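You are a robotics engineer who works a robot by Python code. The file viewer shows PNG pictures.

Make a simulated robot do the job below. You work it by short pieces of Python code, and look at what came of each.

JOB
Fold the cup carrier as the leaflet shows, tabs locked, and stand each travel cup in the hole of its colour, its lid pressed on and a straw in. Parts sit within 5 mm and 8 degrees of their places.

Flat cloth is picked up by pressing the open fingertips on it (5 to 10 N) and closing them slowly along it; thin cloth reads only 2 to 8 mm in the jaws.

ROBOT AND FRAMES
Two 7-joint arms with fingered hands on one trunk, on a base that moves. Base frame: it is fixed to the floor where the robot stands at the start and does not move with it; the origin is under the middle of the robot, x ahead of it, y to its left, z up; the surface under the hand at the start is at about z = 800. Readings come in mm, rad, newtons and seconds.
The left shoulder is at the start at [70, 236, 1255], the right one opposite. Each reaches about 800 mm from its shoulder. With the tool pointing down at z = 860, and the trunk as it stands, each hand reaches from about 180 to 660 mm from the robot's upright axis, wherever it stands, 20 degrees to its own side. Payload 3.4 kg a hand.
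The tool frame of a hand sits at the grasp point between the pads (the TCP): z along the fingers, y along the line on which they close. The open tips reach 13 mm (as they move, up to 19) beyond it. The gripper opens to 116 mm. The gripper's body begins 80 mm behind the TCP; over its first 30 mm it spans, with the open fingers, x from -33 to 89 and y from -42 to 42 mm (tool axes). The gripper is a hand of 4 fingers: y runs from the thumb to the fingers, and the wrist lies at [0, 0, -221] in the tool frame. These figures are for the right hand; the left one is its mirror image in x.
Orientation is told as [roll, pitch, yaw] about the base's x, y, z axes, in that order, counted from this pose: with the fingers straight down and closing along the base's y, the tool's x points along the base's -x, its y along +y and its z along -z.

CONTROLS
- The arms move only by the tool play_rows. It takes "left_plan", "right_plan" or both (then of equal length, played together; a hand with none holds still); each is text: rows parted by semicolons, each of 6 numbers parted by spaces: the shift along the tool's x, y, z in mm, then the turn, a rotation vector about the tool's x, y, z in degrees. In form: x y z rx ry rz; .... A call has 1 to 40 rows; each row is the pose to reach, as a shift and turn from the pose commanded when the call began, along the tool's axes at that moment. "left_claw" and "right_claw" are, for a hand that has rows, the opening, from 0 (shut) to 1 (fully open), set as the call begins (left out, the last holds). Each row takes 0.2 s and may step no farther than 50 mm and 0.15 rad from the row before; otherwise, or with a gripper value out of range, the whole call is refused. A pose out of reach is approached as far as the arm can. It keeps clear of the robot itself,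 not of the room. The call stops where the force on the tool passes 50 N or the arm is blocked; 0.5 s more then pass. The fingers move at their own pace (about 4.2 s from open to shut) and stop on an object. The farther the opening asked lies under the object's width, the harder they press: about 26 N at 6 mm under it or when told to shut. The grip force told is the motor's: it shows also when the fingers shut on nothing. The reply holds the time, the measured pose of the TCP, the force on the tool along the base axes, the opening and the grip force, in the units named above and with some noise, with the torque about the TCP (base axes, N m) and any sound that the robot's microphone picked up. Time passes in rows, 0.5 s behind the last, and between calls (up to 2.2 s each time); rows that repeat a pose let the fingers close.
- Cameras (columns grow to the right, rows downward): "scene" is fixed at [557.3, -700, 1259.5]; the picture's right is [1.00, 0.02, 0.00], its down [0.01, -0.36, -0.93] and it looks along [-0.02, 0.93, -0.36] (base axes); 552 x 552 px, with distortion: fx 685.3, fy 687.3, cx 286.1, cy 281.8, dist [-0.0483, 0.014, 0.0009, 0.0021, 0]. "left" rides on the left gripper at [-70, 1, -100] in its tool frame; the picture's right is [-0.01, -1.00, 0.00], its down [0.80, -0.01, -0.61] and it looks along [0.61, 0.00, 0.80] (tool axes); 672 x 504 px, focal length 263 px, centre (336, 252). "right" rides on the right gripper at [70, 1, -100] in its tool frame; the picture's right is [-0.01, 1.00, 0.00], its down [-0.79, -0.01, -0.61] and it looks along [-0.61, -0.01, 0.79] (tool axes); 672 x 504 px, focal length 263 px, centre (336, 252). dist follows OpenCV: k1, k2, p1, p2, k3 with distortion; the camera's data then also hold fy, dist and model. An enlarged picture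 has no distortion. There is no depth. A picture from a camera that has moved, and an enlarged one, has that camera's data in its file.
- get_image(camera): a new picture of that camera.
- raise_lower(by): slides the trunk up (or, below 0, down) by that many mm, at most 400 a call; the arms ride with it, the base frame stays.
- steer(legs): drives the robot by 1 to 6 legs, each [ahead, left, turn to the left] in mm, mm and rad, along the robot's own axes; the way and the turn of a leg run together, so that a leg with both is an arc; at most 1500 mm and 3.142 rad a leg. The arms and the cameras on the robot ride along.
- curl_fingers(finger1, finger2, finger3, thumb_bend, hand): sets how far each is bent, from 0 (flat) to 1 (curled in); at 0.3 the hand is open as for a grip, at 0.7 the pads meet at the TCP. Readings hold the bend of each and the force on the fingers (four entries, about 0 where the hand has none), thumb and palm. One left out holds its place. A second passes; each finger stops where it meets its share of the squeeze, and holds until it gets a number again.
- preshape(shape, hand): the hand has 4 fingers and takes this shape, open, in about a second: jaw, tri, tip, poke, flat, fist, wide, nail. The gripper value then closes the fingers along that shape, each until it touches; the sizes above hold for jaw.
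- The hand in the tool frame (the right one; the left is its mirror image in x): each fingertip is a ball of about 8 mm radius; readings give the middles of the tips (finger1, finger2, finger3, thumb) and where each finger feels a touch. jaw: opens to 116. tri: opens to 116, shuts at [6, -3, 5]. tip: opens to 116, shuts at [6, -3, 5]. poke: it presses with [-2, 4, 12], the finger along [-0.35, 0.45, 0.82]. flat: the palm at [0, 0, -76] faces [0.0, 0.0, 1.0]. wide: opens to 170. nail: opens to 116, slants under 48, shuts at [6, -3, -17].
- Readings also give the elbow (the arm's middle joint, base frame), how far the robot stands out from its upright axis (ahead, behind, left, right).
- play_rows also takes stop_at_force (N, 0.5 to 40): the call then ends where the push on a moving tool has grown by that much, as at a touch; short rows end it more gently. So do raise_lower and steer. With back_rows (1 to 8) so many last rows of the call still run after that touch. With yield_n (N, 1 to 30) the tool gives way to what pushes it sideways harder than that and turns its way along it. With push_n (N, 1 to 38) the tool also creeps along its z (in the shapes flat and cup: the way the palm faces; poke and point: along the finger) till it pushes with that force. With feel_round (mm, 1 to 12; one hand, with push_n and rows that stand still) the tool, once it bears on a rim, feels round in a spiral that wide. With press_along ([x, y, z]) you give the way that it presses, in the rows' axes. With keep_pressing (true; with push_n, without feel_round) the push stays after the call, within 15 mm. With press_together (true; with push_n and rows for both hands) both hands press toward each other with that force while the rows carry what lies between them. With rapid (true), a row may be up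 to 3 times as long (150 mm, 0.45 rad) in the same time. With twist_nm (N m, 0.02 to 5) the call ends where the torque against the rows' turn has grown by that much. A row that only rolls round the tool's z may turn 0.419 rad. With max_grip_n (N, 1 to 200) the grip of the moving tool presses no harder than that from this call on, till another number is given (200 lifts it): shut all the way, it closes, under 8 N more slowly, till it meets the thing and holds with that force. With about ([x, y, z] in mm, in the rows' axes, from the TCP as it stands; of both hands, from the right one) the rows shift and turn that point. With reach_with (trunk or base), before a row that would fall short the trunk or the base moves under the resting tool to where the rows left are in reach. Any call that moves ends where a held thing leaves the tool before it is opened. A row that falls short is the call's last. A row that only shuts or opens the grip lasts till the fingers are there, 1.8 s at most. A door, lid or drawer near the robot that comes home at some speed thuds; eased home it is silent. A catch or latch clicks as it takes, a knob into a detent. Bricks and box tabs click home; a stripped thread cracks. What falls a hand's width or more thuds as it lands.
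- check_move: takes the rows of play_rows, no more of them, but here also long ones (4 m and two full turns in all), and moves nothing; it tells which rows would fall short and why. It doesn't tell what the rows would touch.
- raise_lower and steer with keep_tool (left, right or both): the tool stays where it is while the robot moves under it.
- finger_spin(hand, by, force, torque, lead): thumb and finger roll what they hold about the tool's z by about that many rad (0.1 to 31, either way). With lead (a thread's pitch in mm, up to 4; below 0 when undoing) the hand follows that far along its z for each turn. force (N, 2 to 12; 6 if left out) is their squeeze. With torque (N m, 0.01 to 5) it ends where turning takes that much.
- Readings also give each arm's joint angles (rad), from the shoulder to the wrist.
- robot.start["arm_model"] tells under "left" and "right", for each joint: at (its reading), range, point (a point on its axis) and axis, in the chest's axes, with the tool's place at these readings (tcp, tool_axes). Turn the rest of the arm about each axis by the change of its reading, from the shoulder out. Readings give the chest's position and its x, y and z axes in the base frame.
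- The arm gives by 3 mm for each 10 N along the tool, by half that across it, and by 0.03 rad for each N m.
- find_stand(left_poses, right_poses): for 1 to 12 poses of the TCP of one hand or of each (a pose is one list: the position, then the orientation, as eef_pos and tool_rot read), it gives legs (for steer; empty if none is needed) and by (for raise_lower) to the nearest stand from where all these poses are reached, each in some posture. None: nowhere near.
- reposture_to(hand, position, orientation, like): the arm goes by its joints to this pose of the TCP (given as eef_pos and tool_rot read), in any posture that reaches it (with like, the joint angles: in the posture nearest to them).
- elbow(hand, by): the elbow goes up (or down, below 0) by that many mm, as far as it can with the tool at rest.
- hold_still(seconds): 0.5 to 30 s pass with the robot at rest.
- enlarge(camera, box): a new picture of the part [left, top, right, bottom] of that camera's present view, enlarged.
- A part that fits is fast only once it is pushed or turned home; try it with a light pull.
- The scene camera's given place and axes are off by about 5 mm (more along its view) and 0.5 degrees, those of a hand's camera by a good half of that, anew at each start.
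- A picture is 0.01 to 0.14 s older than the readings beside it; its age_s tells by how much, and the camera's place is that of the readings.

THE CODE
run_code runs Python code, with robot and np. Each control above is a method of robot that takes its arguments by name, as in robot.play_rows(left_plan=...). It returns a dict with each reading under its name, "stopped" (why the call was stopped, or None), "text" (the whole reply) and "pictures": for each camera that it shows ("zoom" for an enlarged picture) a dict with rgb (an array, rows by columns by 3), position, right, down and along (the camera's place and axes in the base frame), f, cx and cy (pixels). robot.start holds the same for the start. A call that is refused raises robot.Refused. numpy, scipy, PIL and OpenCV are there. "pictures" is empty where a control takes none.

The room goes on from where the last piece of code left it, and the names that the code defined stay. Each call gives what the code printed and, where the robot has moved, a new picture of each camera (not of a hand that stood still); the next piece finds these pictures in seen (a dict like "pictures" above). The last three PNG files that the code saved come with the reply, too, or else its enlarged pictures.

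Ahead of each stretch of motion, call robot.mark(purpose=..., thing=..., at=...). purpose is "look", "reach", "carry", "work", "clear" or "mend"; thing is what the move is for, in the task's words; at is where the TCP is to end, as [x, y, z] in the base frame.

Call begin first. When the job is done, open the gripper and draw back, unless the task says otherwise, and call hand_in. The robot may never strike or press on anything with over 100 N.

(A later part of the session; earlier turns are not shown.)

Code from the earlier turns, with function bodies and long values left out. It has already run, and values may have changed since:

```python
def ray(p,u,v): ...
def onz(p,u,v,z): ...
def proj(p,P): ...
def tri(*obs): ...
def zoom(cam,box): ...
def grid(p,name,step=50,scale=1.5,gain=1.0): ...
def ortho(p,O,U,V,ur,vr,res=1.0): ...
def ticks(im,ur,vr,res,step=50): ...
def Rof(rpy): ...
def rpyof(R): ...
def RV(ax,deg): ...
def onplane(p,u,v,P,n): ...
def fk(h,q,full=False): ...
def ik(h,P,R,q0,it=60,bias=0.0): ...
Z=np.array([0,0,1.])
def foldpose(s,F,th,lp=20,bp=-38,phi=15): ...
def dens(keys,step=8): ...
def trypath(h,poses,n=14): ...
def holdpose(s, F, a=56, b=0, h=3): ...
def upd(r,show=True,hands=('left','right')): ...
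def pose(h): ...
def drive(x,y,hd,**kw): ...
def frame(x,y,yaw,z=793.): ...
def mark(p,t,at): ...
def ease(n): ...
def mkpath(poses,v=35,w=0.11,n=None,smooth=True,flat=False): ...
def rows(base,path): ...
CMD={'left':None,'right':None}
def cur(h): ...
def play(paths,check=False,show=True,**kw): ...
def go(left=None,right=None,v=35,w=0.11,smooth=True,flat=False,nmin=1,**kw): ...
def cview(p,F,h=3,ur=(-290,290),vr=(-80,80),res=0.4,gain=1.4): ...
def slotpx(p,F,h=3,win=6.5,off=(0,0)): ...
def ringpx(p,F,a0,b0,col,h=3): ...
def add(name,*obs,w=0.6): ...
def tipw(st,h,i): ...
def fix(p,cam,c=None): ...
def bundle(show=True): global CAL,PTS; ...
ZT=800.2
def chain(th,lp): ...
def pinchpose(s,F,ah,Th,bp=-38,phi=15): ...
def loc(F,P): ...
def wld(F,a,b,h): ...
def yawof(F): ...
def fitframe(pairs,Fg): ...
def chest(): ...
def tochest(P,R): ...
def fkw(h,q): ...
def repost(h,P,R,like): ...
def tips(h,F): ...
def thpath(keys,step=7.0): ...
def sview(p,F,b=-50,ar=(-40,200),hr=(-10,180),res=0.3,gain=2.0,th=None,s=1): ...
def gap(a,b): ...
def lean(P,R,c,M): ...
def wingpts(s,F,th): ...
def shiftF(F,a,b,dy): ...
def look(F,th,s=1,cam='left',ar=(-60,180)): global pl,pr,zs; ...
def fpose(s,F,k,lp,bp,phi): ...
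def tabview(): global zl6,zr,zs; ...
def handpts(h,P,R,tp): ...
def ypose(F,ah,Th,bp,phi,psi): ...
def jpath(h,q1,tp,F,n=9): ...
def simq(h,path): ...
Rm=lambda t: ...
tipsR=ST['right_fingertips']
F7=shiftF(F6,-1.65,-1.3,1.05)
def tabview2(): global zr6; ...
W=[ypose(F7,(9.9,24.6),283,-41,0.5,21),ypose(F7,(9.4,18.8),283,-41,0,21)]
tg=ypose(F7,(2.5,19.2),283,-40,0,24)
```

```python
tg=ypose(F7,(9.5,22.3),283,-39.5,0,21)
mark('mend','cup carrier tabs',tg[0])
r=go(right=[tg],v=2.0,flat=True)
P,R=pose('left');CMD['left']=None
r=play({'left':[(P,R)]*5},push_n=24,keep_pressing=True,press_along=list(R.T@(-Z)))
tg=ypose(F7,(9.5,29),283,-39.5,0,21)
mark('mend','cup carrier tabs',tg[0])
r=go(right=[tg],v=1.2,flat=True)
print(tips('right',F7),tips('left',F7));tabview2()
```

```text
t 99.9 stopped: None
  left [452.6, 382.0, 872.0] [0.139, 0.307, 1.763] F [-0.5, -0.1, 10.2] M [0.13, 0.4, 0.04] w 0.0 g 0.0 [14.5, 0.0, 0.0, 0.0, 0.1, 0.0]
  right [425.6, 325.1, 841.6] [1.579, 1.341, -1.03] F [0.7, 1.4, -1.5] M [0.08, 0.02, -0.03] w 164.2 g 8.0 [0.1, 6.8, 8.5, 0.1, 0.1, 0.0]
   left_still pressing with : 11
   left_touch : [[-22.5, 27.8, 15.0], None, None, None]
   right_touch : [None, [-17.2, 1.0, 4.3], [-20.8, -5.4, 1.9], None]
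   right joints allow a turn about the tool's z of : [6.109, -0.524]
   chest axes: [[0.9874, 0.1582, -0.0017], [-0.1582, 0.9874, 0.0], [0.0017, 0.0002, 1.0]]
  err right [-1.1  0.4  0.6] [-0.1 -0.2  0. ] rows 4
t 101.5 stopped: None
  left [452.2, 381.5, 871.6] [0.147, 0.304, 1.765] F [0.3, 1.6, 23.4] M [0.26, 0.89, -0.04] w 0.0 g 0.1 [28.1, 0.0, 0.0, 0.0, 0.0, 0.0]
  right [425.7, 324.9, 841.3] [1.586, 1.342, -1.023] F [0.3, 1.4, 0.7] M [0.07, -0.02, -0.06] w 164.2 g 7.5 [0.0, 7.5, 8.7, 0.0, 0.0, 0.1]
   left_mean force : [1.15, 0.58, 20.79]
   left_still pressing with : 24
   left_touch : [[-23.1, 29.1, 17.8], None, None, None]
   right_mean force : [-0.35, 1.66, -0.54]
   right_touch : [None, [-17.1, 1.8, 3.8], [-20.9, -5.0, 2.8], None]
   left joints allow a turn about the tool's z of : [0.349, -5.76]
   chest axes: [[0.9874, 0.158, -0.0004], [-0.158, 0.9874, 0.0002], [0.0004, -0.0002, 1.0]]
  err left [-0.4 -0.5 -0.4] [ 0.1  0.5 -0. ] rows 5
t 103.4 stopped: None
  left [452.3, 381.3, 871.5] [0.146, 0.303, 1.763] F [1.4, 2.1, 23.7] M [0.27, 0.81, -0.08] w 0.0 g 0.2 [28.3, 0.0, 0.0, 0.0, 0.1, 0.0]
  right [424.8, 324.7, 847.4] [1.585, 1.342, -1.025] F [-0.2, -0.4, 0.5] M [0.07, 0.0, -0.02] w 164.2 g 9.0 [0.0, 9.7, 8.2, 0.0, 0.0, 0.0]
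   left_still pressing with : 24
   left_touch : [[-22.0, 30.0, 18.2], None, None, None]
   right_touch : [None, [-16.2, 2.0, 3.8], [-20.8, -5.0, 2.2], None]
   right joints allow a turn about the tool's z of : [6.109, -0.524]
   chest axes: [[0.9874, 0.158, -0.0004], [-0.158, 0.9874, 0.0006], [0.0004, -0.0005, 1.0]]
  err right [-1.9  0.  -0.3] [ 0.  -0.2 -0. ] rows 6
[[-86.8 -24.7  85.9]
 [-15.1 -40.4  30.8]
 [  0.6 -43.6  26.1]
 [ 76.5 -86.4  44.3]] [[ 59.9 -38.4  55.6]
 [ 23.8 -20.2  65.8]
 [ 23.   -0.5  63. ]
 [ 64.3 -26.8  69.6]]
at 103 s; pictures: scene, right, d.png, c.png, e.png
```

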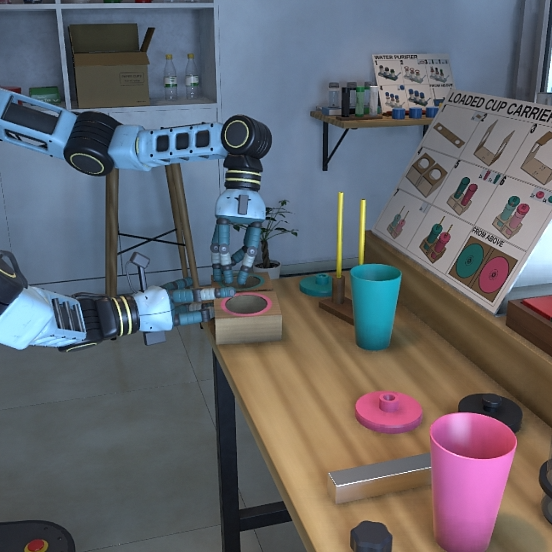

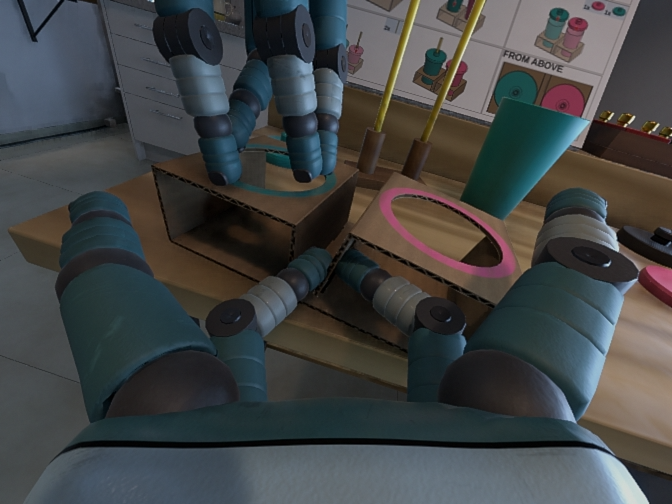

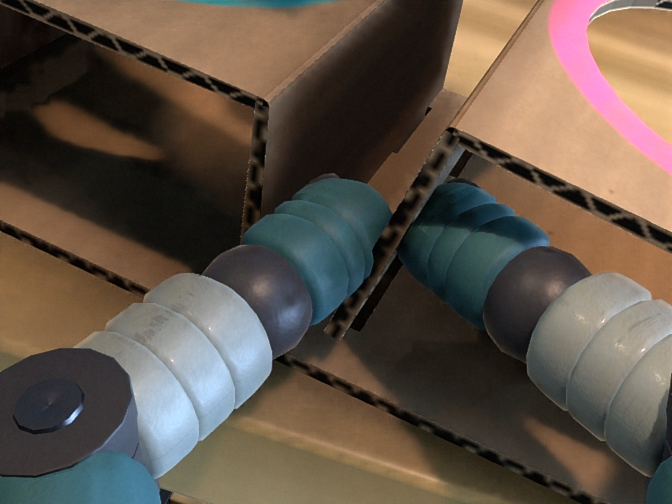

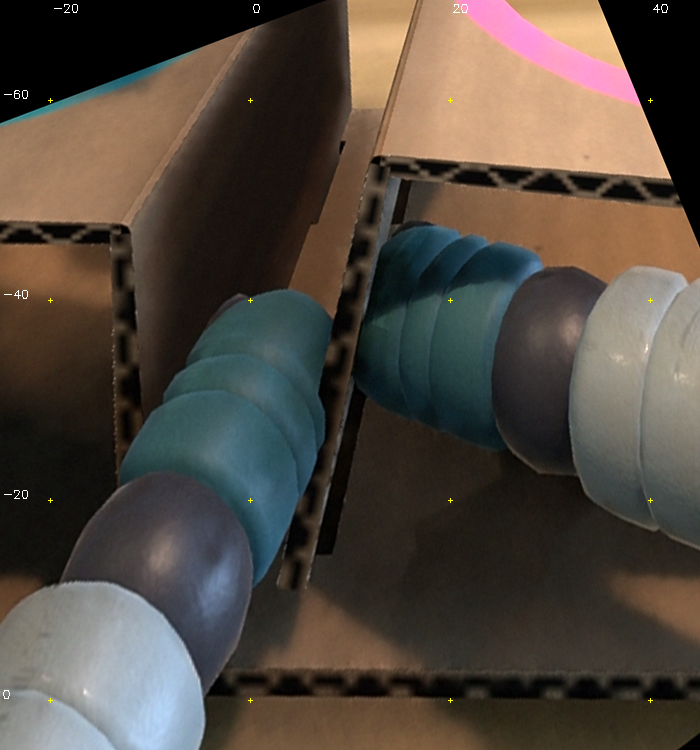

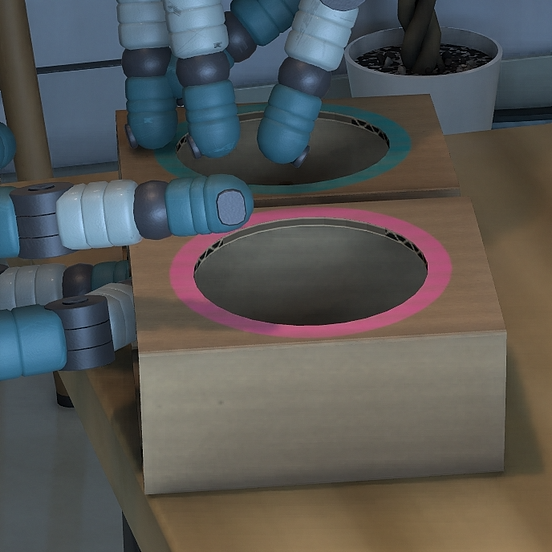

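```python
ze=zoom('scene',[190,255,290,355]);p=fix(ze,'scene')
pairs=[((-90.2,-50),onz(p,146,494,ZT+0.5)),((-90.2,50),onz(p,504,471,ZT+0.5)),((91.5,-50),onz(p,117,110,ZT+48)),((91.5,50),onz(p,429,95,ZT+48))]
F8=fitframe(pairs,F7);print(loc(F7,F8[0]),yawof(F8)-yawof(F7))
p=fix(zr6,'right')
print('edge',loc(F8,onz(p,2,221,ZT+2.6)),loc(F8,onz(p,555,473,ZT+2.6)),'slot corner',loc(F8,onz(p,361,331,ZT+2.6)),'teal far slot',loc(F8,onz(p,431,109,ZT+2.6)))
print(tips('right',F8))
PB=wingpts(-1,F8,(88,92,88));TB=wingpts(1,F8,(88,92,88))
def tabgap(l):
    # clearance of finger spheres to the table slab
    n=np.array([np.cos(np.radians(17.9)),np.sin(np.radians(17.9)),0]);d=-(l[0]-PTS['tablecorner'])@n;hh=l[0][:,2]-ZT
    return (np.hypot(np.maximum(d,0),np.maximum(hh,0))-l[1]).min()
topedge=(np.array([wld(F8,-a,b,47) for a in range(9,91,2) for b in (-50,-48,-45,-40)]),np.full(41*4,1.25))
for psi in (16,21):
  for Th in (283,293,298):
    for phi in (0,-4):
        l=handpts('right',*ypose(F8,(8.0,21),Th,-42,phi,psi),tipsR)
        f=lambda i:(l[0][14*i:14*i+14],l[1][14*i:14*i+14])
        print(psi,Th,phi,'inner/top %.1f outer/teal %.1f table %.1f'%(gap(f(1),topedge),gap(f(2),TB),tabgap(l)),[round(tabgap(f(i)),1) for i in range(4)])
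```

```text
frame [470.88, 341.52, 8.99] res [ 0.1 -1.5  0.3 -1.7 -0.6  1.1  0.3  2. ]
[2.8 2.7 0. ] -0.5390025896198765
edge [ 54.9 -52.4   2.6] [-46.9 -51.2   2.6] slot corner [ -9.1 -40.9   2.6] teal far slot [ 5.7 35.6  2.6]
[[-89.9 -26.5  85.9]
 [-18.3 -42.9  30.8]
 [ -2.7 -46.2  26.1]
 [ 72.9 -89.8  44.3]]
16 283 0 inner/top 11.6 outer/teal -2.9 table 6.4 [np.float64(66.2), np.float64(13.7), np.float64(6.4), np.float64(28.9)]
16 283 -4 inner/top 10.1 outer/teal -2.9 table 7.7 [np.float64(68.5), np.float64(13.7), np.float64(7.7), np.float64(29.5)]
16 293 0 inner/top 7.3 outer/teal -2.1 table 2.3 [np.float64(74.8), np.float64(14.8), np.float64(2.3), np.float64(12.0)]
16 293 -4 inner/top 6.0 outer/teal -2.3 table 3.7 [np.float64(77.3), np.float64(14.9), np.float64(3.7), np.float64(12.5)]
16 298 0 inner/top 5.5 outer/teal -1.4 table 0.5 [np.float64(77.4), np.float64(15.4), np.float64(0.5), np.float64(3.7)]
16 298 -4 inner/top 4.3 outer/teal -1.7 table 1.7 [np.float64(79.7), np.float64(15.5), np.float64(1.7), np.float64(4.0)]
21 283 0 inner/top 9.7 outer/teal -1.9 table 6.5 [np.float64(64.9), np.float64(13.7), np.float64(6.5), np.float64(30.3)]
21 283 -4 inner/top 7.8 outer/teal -1.9 table 7.8 [np.float64(67.7), np.float64(13.7), np.float64(7.8), np.float64(30.3)]
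21 293 0 inner/top 5.1 outer/teal -1.2 table 2.7 [np.float64(73.2), np.float64(14.8), np.float64(2.7), np.float64(14.6)]
21 293 -4 inner/top 3.9 outer/teal -1.3 table 3.9 [np.float64(75.9), np.float64(14.9), np.float64(3.9), np.float64(14.2)]
21 298 0 inner/top 3.6 outer/teal -0.5 table 1.0 [np.float64(75.9), np.float64(15.4), np.float64(1.0), np.float64(7.7)]
21 298 -4 inner/top 2.6 outer/teal -0.8 table 2.1 [np.float64(78.5), np.float64(15.5), np.float64(2.1), np.float64(6.6)]
at 103 s; pictures: 168_zoom.png
```

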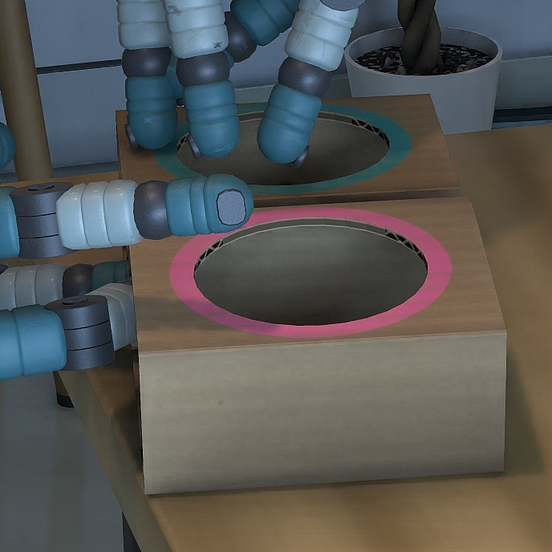

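```python
F9=shiftF(F8,0.5,-1.8,0.4);F7=F9
tg=ypose(F9,(9.2,26.0),295,-40.2,-3,21)
mark('mend','cup carrier tabs',tg[0])
r=go(right=[tg],v=1.6,w=0.045)
print(tips('right',F9));tabview2()
```

```text
t 105.3 stopped: None
  left [452.0, 381.0, 871.3] [0.147, 0.303, 1.765] F [0.2, 0.6, 22.5] M [0.27, 0.84, -0.03] w 0.0 g 0.1 [29.2, 0.0, 0.1, 0.0, 0.0, 0.0]
  right [423.2, 330.9, 843.5] [1.466, 1.129, -1.164] F [0.8, -2.8, -0.3] M [0.09, 0.0, -0.08] w 164.2 g 10.5 [0.0, 11.2, 9.2, 0.0, 0.0, 0.0]
   left_still pressing with : 24
   left_touch : [[-22.9, 30.1, 16.0], None, None, None]
   right_touch : [None, [-15.2, 2.6, 5.3], [-20.5, -5.1, 2.0], None]
   right joints allow a turn about the tool's z of : [6.283, -0.349]
   chest axes: [[0.9874, 0.158, -0.0004], [-0.158, 0.9874, 0.0008], [0.0005, -0.0007, 1.0]]
  err right [-2.  -1.3 -0. ] [-0.1 -0.2 -0.4] rows 6
[[-74.2 -29.2  98.8]
 [-16.  -39.5  29.3]
 [ -1.2 -44.3  21.3]
 [ 77.8 -85.6  21.6]]
at 105 s; pictures: scene, right, d.png, c.png, e.png
```

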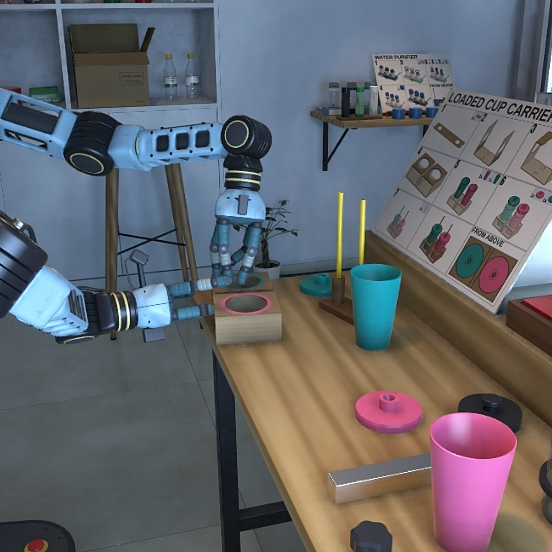

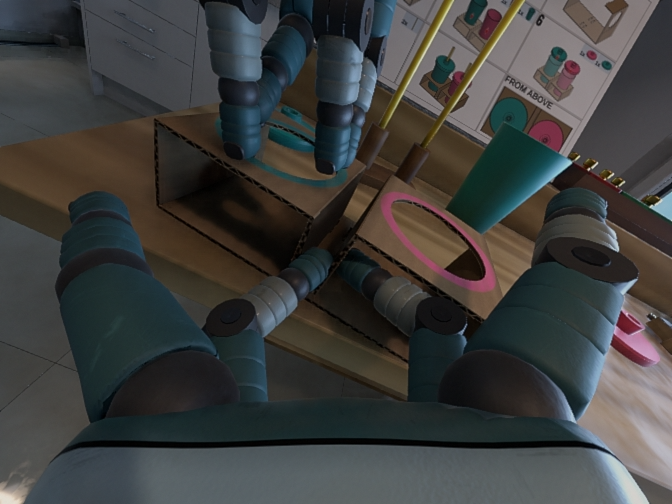

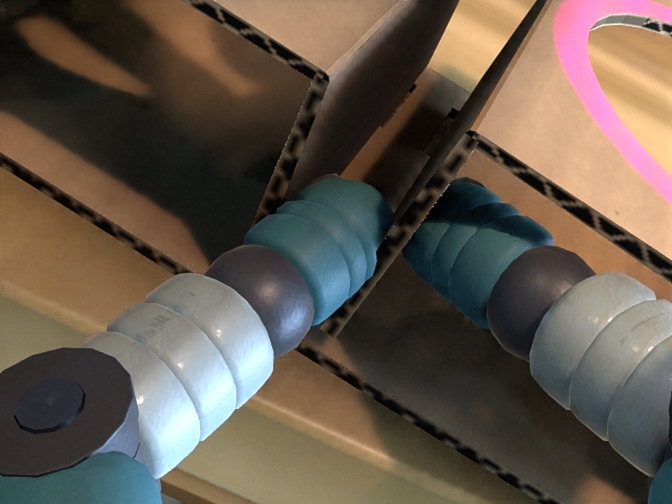

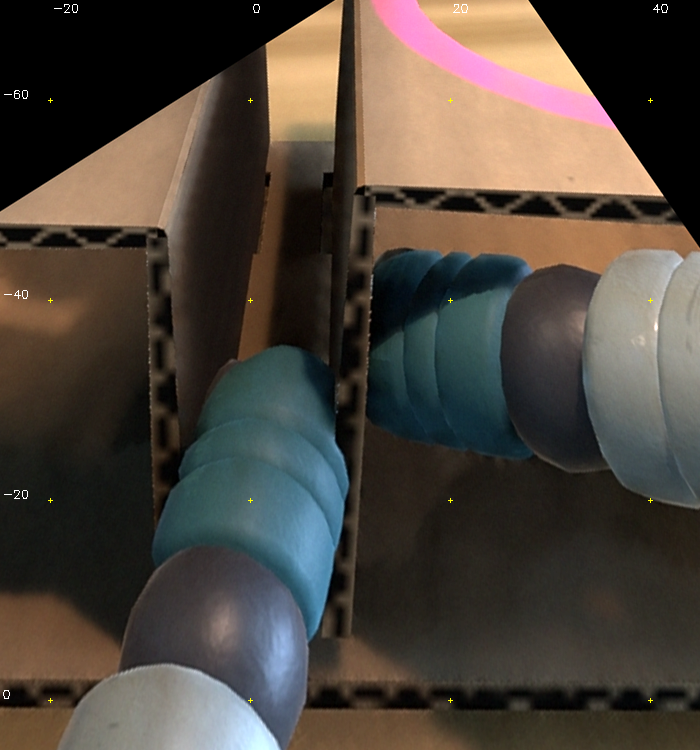

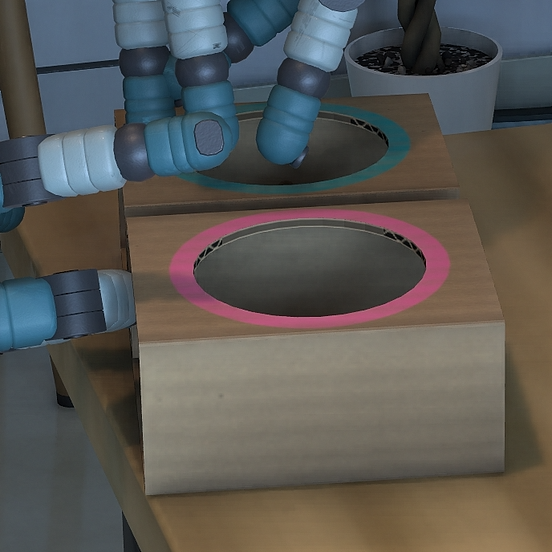

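```python
tg=ypose(F9,(7.0,25.8),297,-40.0,-4,22)
mark('mend','cup carrier tabs',tg[0])
r=go(right=[tg],v=1.2,w=0.045)
print(tips('right',F9));tabview2()
```

```text
t 106.5 stopped: None
  left [452.0, 381.2, 871.3] [0.149, 0.303, 1.765] F [0.4, 1.1, 23.0] M [0.28, 0.86, -0.04] w 0.0 g 0.1 [29.3, 0.0, 0.0, 0.0, 0.0, 0.0]
  right [423.4, 332.4, 844.2] [1.442, 1.095, -1.176] F [0.5, -4.5, 1.0] M [0.04, -0.01, -0.09] w 164.2 g 12.8 [0.0, 12.6, 13.0, 0.0, 0.0, 0.1]
   left_still pressing with : 24
   left_touch : [[-21.6, 29.8, 16.7], None, None, None]
   right_touch : [None, [-15.8, 3.2, 5.1], [-20.1, -7.0, 1.8], None]
   right joints allow a turn about the tool's z of : [6.283, -0.349]
   chest axes: [[0.9875, 0.1578, 0.0001], [-0.1578, 0.9875, 0.0012], [0.0001, -0.0012, 1.0]]
  err right [-1.5 -2.6  1.1] [ 0.1 -0.2 -0.4] rows 3
[[-70.5 -27.9 102. ]
 [-15.  -39.   30.5]
 [ -2.4 -44.3  22.8]
 [ 78.  -85.9  19.6]]
at 107 s; pictures: scene, d.png, c.png, e.png
```

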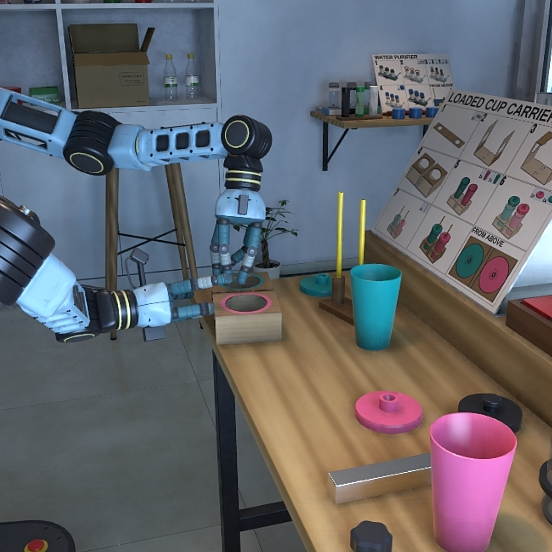

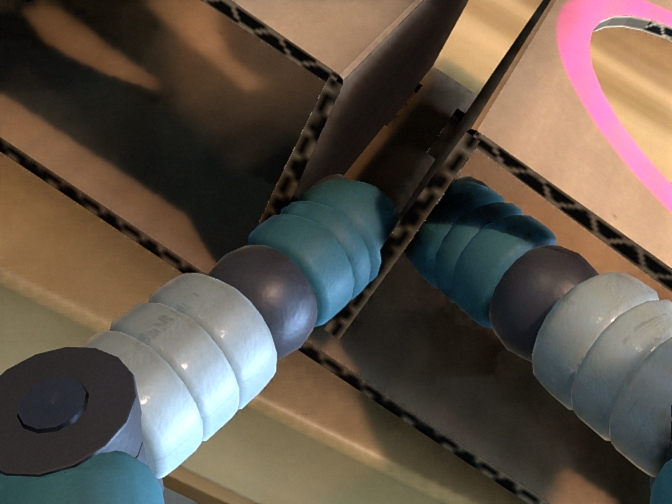

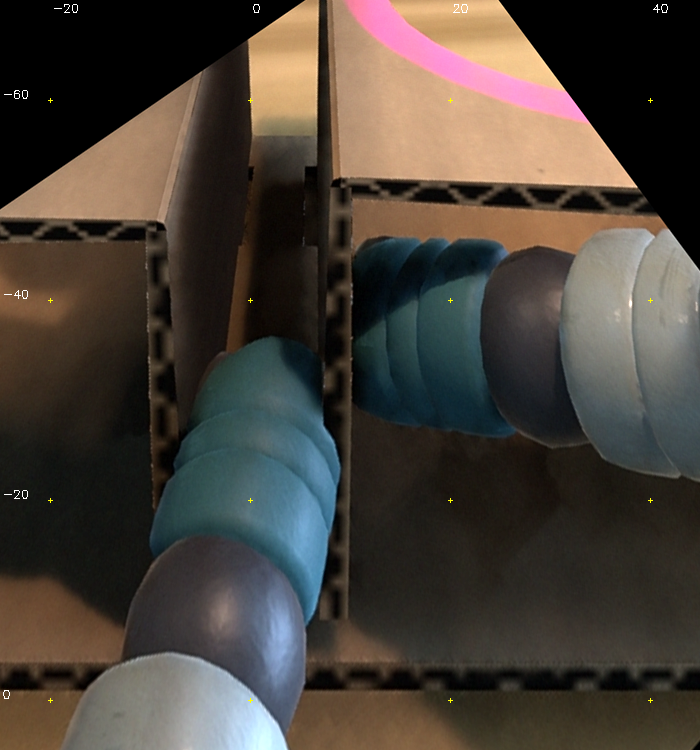

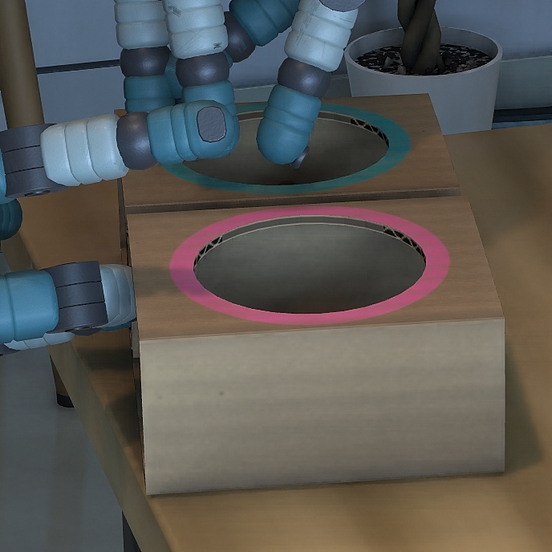

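```python
tg=ypose(F9,(7.0,24.8),293,-40.0,-4,25)
mark('mend','cup carrier tabs',tg[0])
r=go(right=[tg],v=1.2,w=0.03)
print(tips('right',F9));tabview2()
```

```text
t 107.7 stopped: None
  left [452.2, 381.3, 871.5] [0.149, 0.303, 1.765] F [-0.2, 0.7, 23.2] M [0.27, 0.89, -0.05] w 0.0 g 0.1 [28.6, 0.0, 0.0, 0.0, 0.0, 0.0]
  right [424.2, 331.9, 843.7] [1.419, 1.16, -1.148] F [1.2, -3.8, -1.0] M [-0.04, -0.03, -0.09] w 164.2 g 12.8 [0.0, 12.2, 13.6, 0.0, 0.0, 0.0]
   left_still pressing with : 24
   left_touch : [[-22.4, 29.5, 17.8], None, None, None]
   right_touch : [None, [-16.2, 2.5, 5.9], [-20.1, -7.9, 1.9], None]
   right joints allow a turn about the tool's z of : [6.283, -0.349]
   chest axes: [[0.9874, 0.158, -0.0001], [-0.158, 0.9874, 0.0012], [0.0003, -0.0012, 1.0]]
  err right [-1.1 -1.7  1.1] [-0.1 -0.3 -0.6] rows 3
[[-73.5 -22.4  96.7]
 [-14.4 -38.   29. ]
 [ -1.6 -44.2  22.2]
 [ 76.7 -89.7  25. ]]
at 108 s; pictures: scene, right, d.png, c.png, e.png
```

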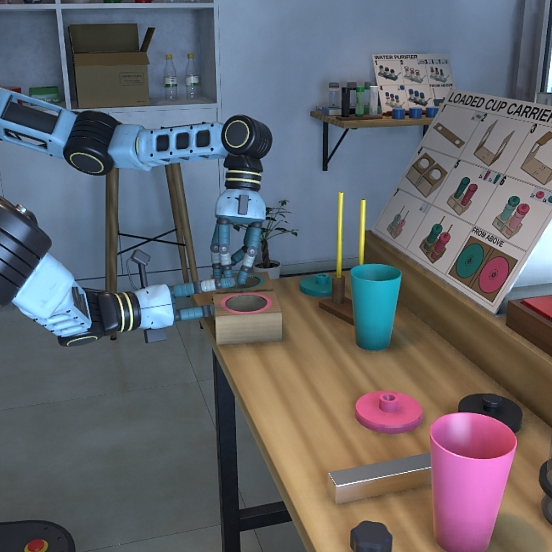

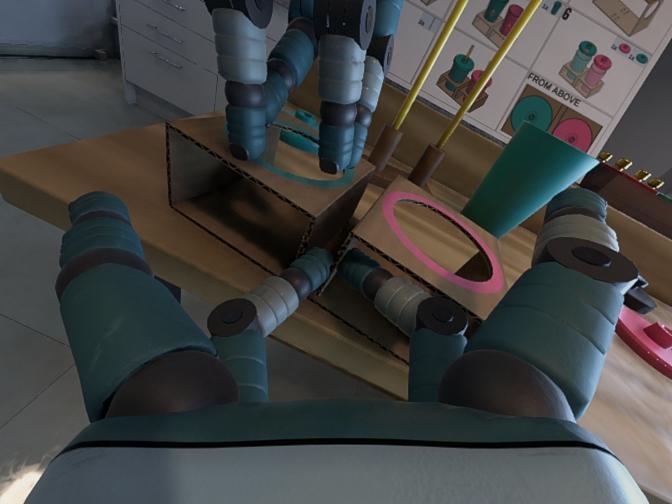

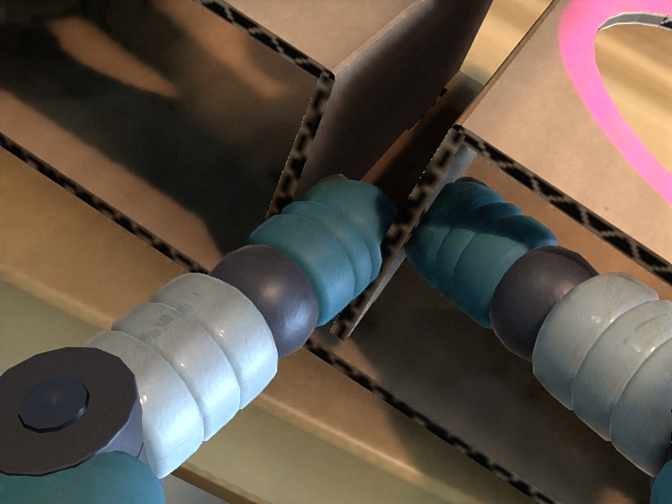

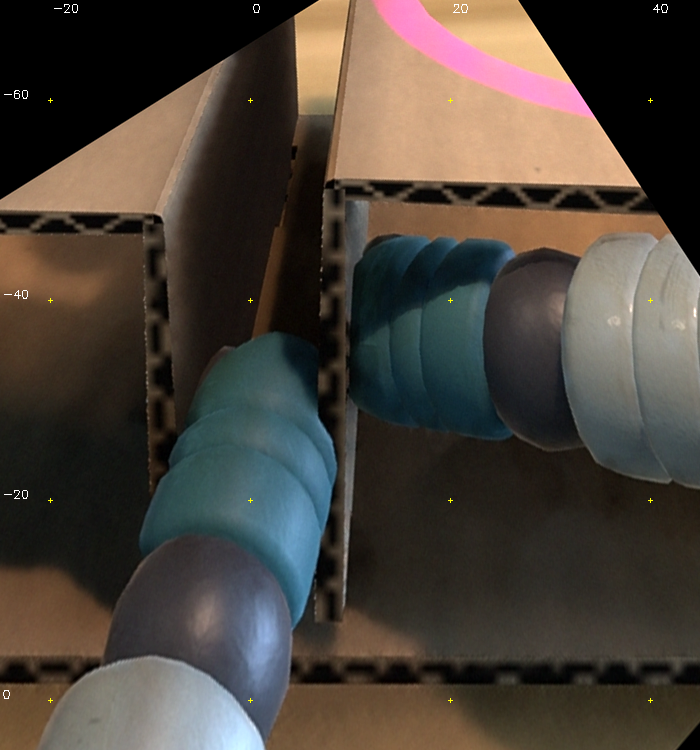

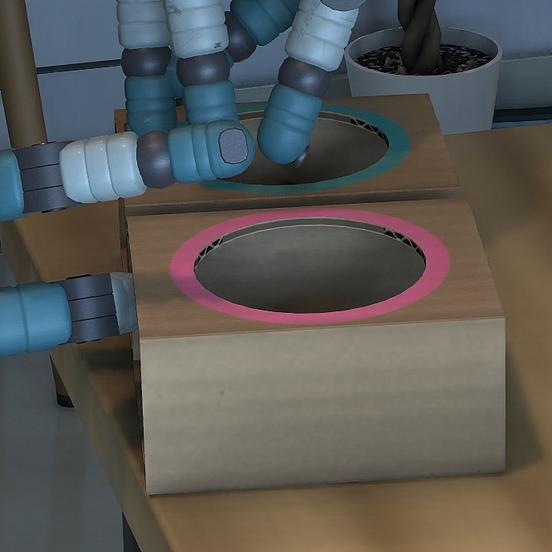

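```python
tg=ypose(F9,(6.6,24.3),287,-40.0,-3,25)
mark('mend','cup carrier tabs',tg[0])
r=go(right=[tg],v=1.2,w=0.04)
print(tips('right',F9));tabview2()
```

```text
t 109.0 stopped: None
  left [452.2, 381.3, 871.5] [0.149, 0.303, 1.765] F [-0.2, 0.4, 24.4] M [0.28, 0.89, -0.09] w 0.0 g 0.1 [29.1, 0.1, 0.0, 0.0, 0.0, 0.1]
  right [423.7, 329.9, 842.5] [1.42, 1.262, -1.137] F [2.0, -4.2, -0.5] M [-0.07, -0.05, -0.04] w 164.2 g 12.1 [0.0, 10.4, 14.1, 0.0, 0.1, 0.1]
   left_still pressing with : 24
   left_touch : [[-24.0, 29.9, 18.5], None, None, None]
   right_touch : [None, [-16.7, 2.0, 4.9], [-19.7, -8.7, 1.7], None]
   right joints allow a turn about the tool's z of : [6.283, -0.524]
   chest axes: [[0.9874, 0.158, -0.0001], [-0.158, 0.9874, 0.0012], [0.0003, -0.0012, 1.0]]
  err right [-2.3 -2.4 -0.3] [-0.3 -0.5 -0.4] rows 3
[[-80.  -21.2  87.6]
 [-14.7 -39.1  26.5]
 [ -1.9 -45.5  21.1]
 [ 75.7 -91.7  32.8]]
at 109 s; pictures: scene, right, d.png, c.png, e.png
```

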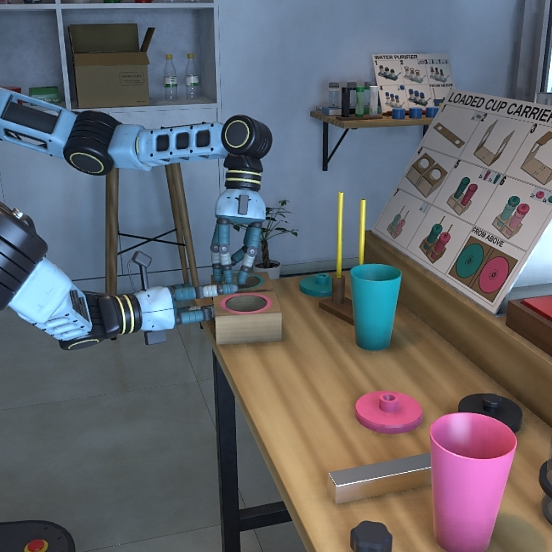

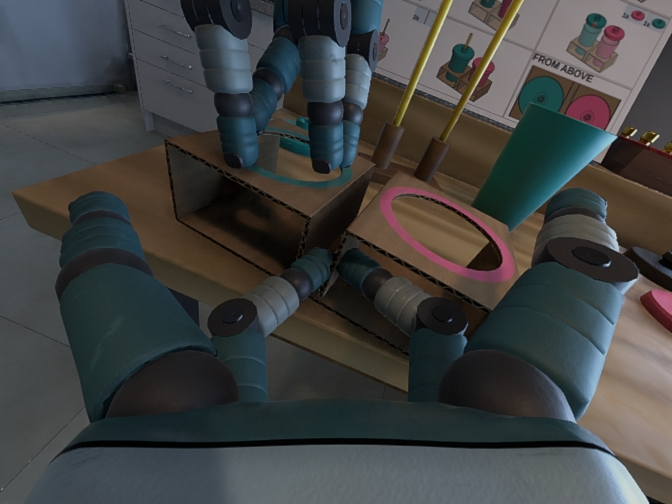

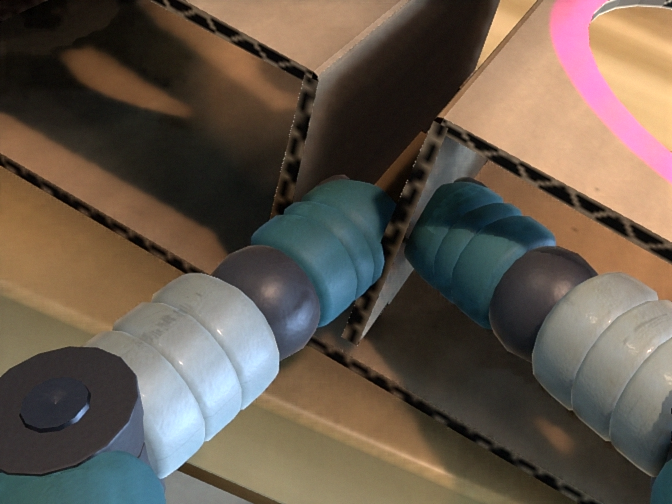

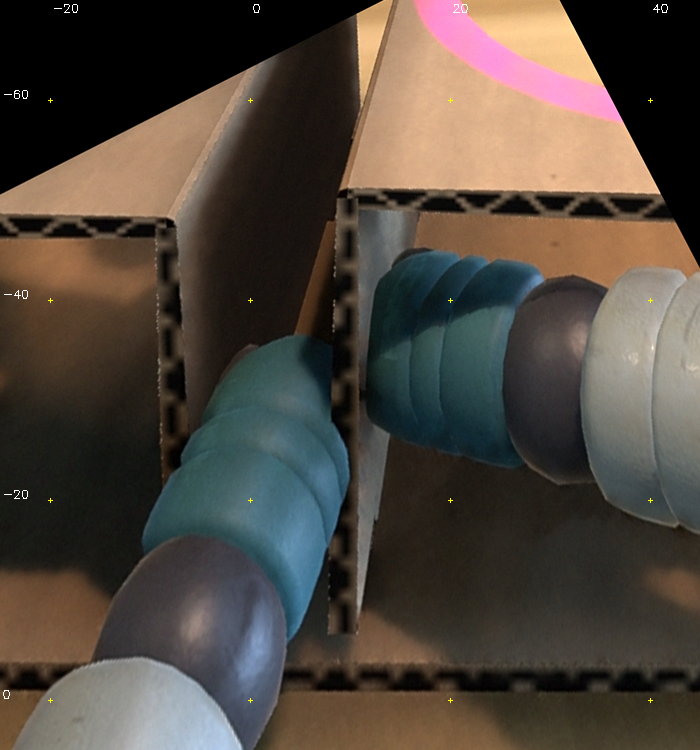

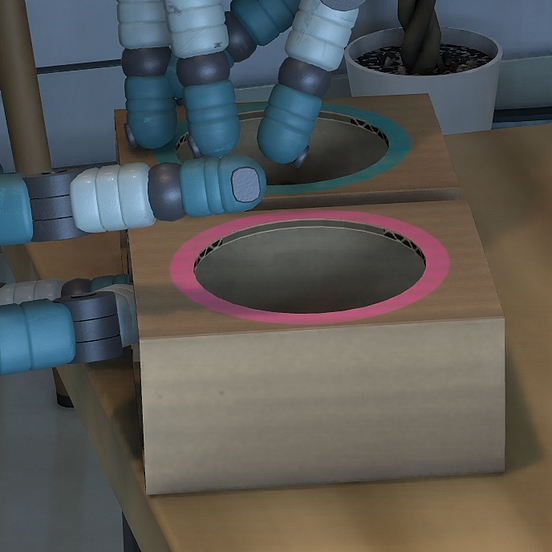

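```python
W=[ypose(F9,(5.0,23.4),284,-40,-3,25),ypose(F9,(4.2,21.5),282,-40,-2,25),ypose(F9,(4.8,18.6),282,-40,-2,25)]
mark('work','cup carrier tabs',W[-1][0])
r=go(right=W,v=1.0,w=0.03,flat=True,stop_at_force=14)
print(tips('right',F9));tabview2()
```

```text
t 111.0 stopped: None
  left [452.9, 380.9, 870.5] [0.146, 0.299, 1.762] F [2.4, 2.1, 24.2] M [0.31, 0.84, -0.1] w 0.0 g 0.0 [31.1, 0.1, 0.0, 0.1, 0.0, 0.0]
  right [423.0, 329.5, 842.6] [1.446, 1.352, -1.105] F [-2.0, -6.7, 10.3] M [-0.08, 0.0, -0.07] w 164.2 g 15.7 [0.0, 13.1, 18.0, 0.0, 0.0, 0.0]
   left_still pressing with : 24
   left_touch : [[-22.2, 29.3, 16.4], None, None, None]
   right_touch : [None, [-16.7, 3.8, 4.6], [-19.2, -7.7, 1.8], None]
   right joints allow a turn about the tool's z of : [6.283, -0.524]
   chest axes: [[0.9874, 0.1579, 0.0015], [-0.1579, 0.9874, 0.0014], [-0.0012, -0.0017, 1.0]]
  err right [-3.3 -3.   5.1] [-0.1 -0.6 -0.3] rows 7
[[-83.8 -20.6  80.4]
 [-14.7 -40.2  25.5]
 [ -0.3 -46.7  22.7]
 [ 75.6 -93.1  40.8]]
at 111 s; pictures: scene, right, d.png, c.png, e.png
```

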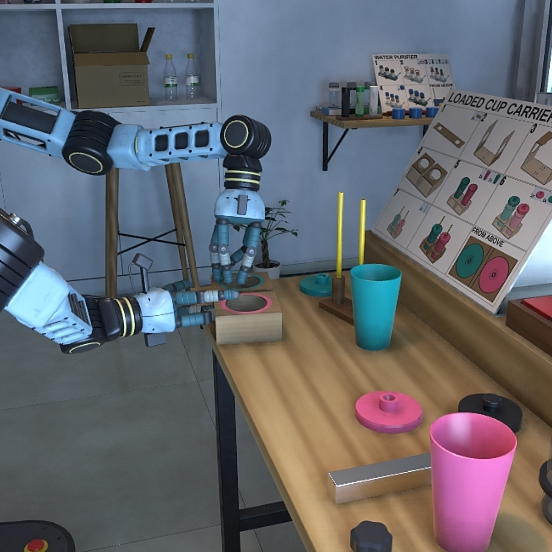

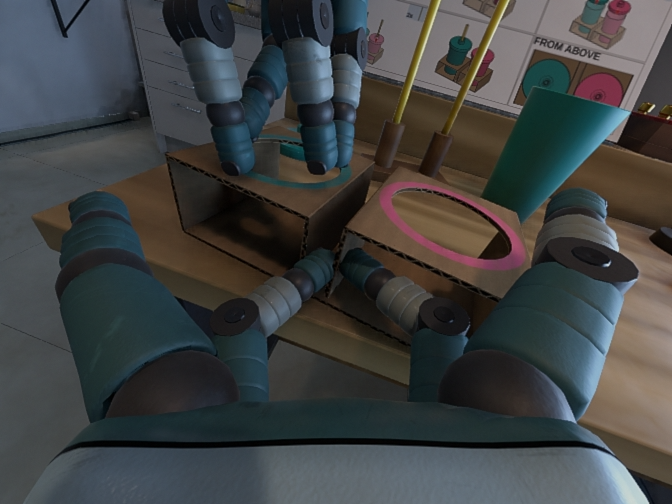

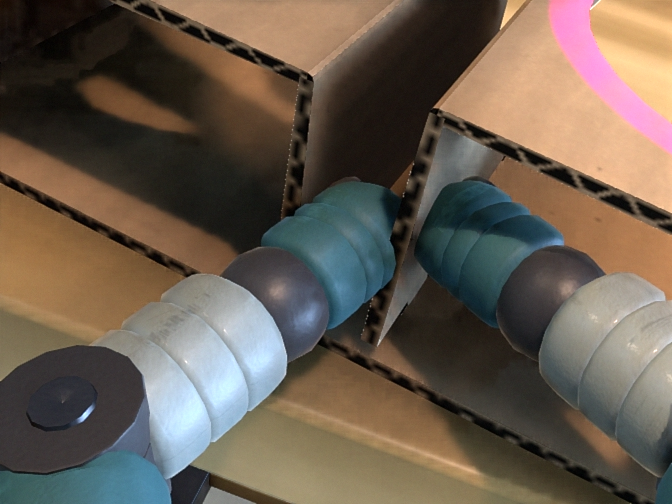

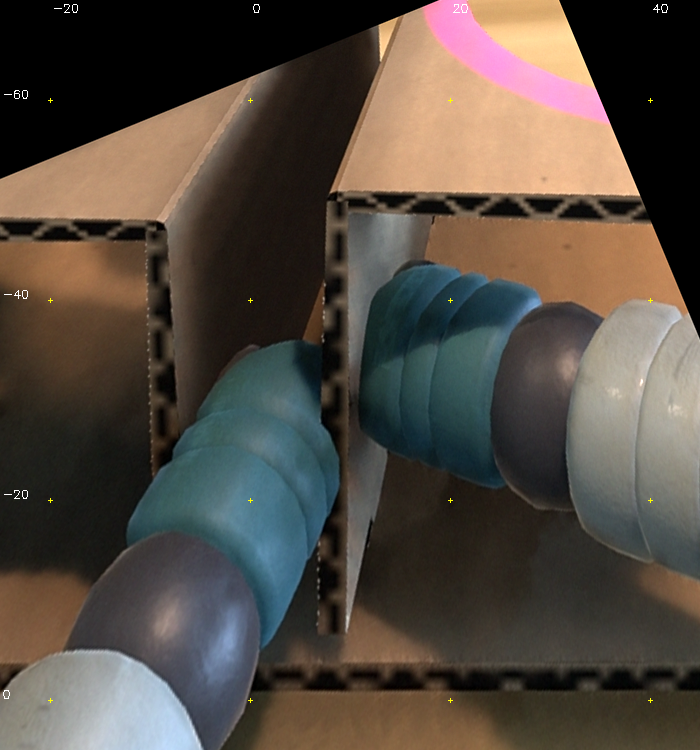

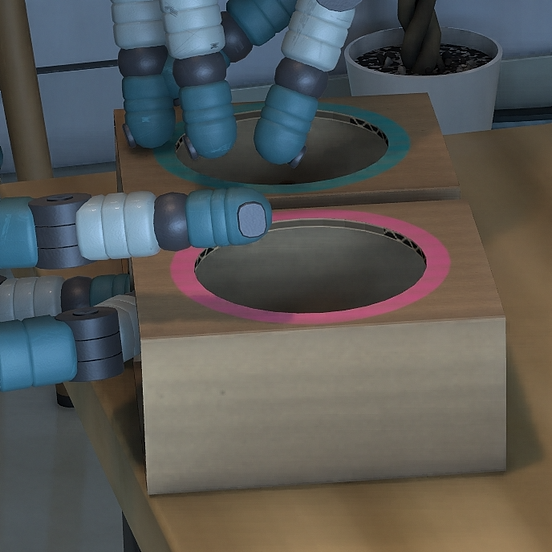

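```python
W=[ypose(F9,(6.0,23.5),289.5,-40,-3,25),ypose(F9,(6.2,27.3),289.5,-40,-3,25)]
mark('mend','cup carrier tabs',W[-1][0])
r=go(right=W,v=2.0,w=0.05,flat=True)
print(tips('right',F9));tabview2()
```

```text
t 112.7 stopped: None
  left [452.1, 382.7, 871.7] [0.149, 0.299, 1.764] F [0.1, 3.1, 26.1] M [0.35, 0.92, -0.11] w 0.0 g 0.0 [29.3, 0.0, 0.0, 0.0, 0.0, 0.0]
  right [424.1, 331.4, 845.0] [1.42, 1.221, -1.138] F [1.0, -5.7, -1.2] M [-0.01, -0.01, -0.02] w 164.2 g 12.7 [0.0, 11.9, 13.5, 0.1, 0.1, 0.1]
   left_still pressing with : 24
   left_touch : [[-22.3, 30.3, 18.8], None, None, None]
   right_touch : [None, [-17.1, 3.9, 5.0], [-19.7, -5.6, 1.9], None]
   right joints allow a turn about the tool's z of : [6.283, -0.349]
   chest axes: [[0.9874, 0.158, -0.0004], [-0.158, 0.9874, 0.001], [0.0006, -0.0009, 1.0]]
  err right [-1.4 -1.9 -0.5] [-0.3 -0.1 -0.4] rows 5
[[-76.8 -21.1  93.3]
 [-15.2 -38.5  29.5]
 [ -1.4 -44.4  23.6]
 [ 76.7 -90.8  31.6]]
at 113 s; pictures: scene, right, d.png, c.png, e.png
```

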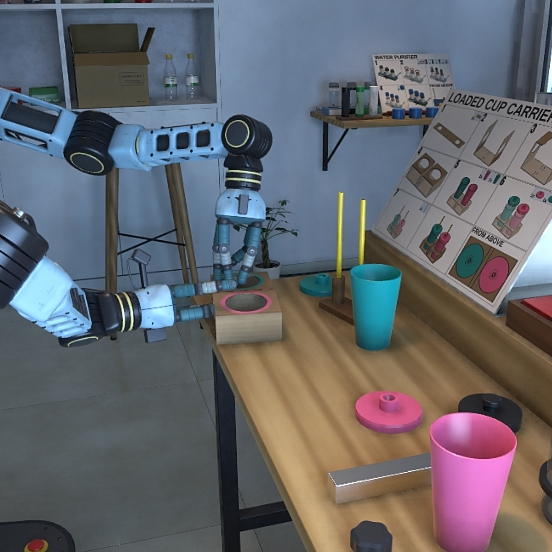

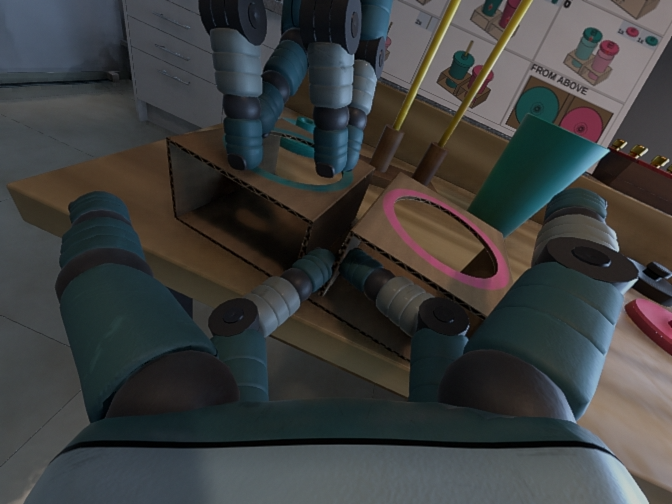

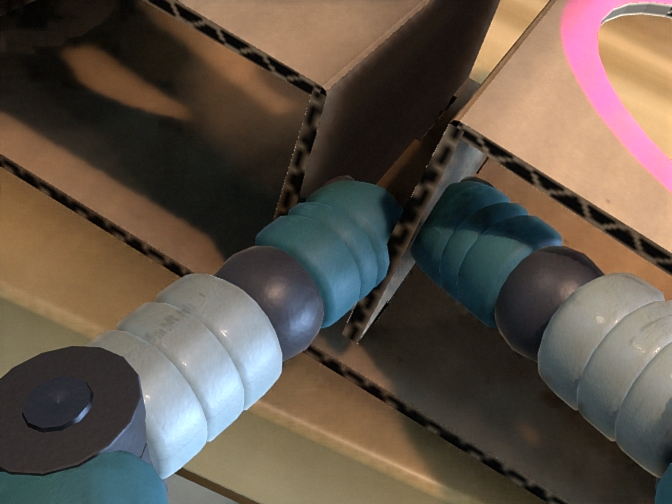

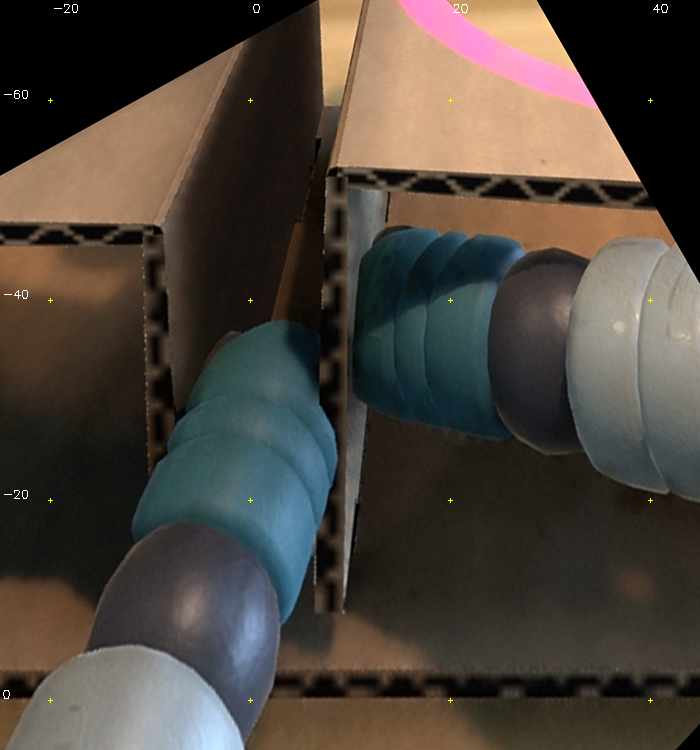

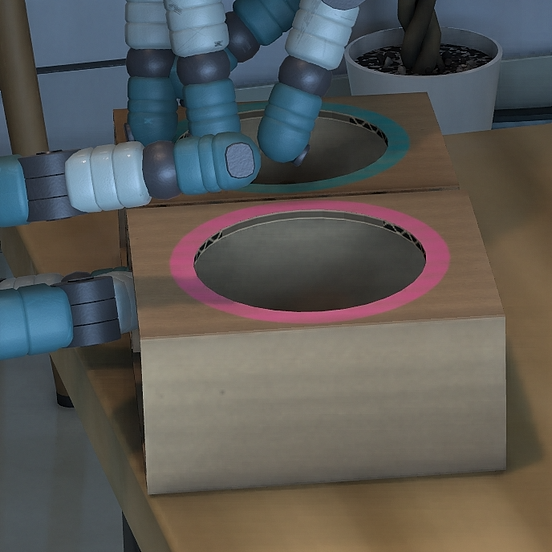

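```python
tg=ypose(F9,(6.4,26.2),281.5,-40,-2,24)
mark('mend','cup carrier tabs',tg[0])
r=go(right=[tg],v=2.0,w=0.04)
print(tips('right',F9));tabview2()
```

```text
t 114.1 stopped: None
  left [451.7, 382.5, 871.4] [0.149, 0.299, 1.764] F [-0.3, 2.0, 24.0] M [0.32, 0.89, -0.09] w 0.0 g 0.1 [30.2, 0.0, 0.1, 0.0, 0.0, 0.0]
  right [425.0, 329.7, 845.3] [1.401, 1.36, -1.163] F [-0.4, -2.7, -1.2] M [-0.09, -0.03, -0.04] w 164.2 g 12.5 [0.1, 9.6, 15.0, 0.0, 0.0, 0.1]
   left_still pressing with : 24
   left_touch : [[-21.9, 30.0, 16.9], None, None, None]
   right_touch : [None, [-17.2, 3.6, 4.3], [-18.8, -7.4, 2.4], None]
   right joints allow a turn about the tool's z of : [6.283, -0.524]
   chest axes: [[0.9874, 0.158, -0.0002], [-0.158, 0.9874, 0.0009], [0.0003, -0.0009, 1.0]]
  err right [-1.7 -1.2  0.2] [-0.4 -0.2 -0.1] rows 4
[[-84.5 -19.3  82.3]
 [-14.  -38.2  27.3]
 [ -0.5 -44.7  24.2]
 [ 76.1 -89.9  44.4]]
at 114 s; pictures: scene, right, d.png, c.png, e.png
```

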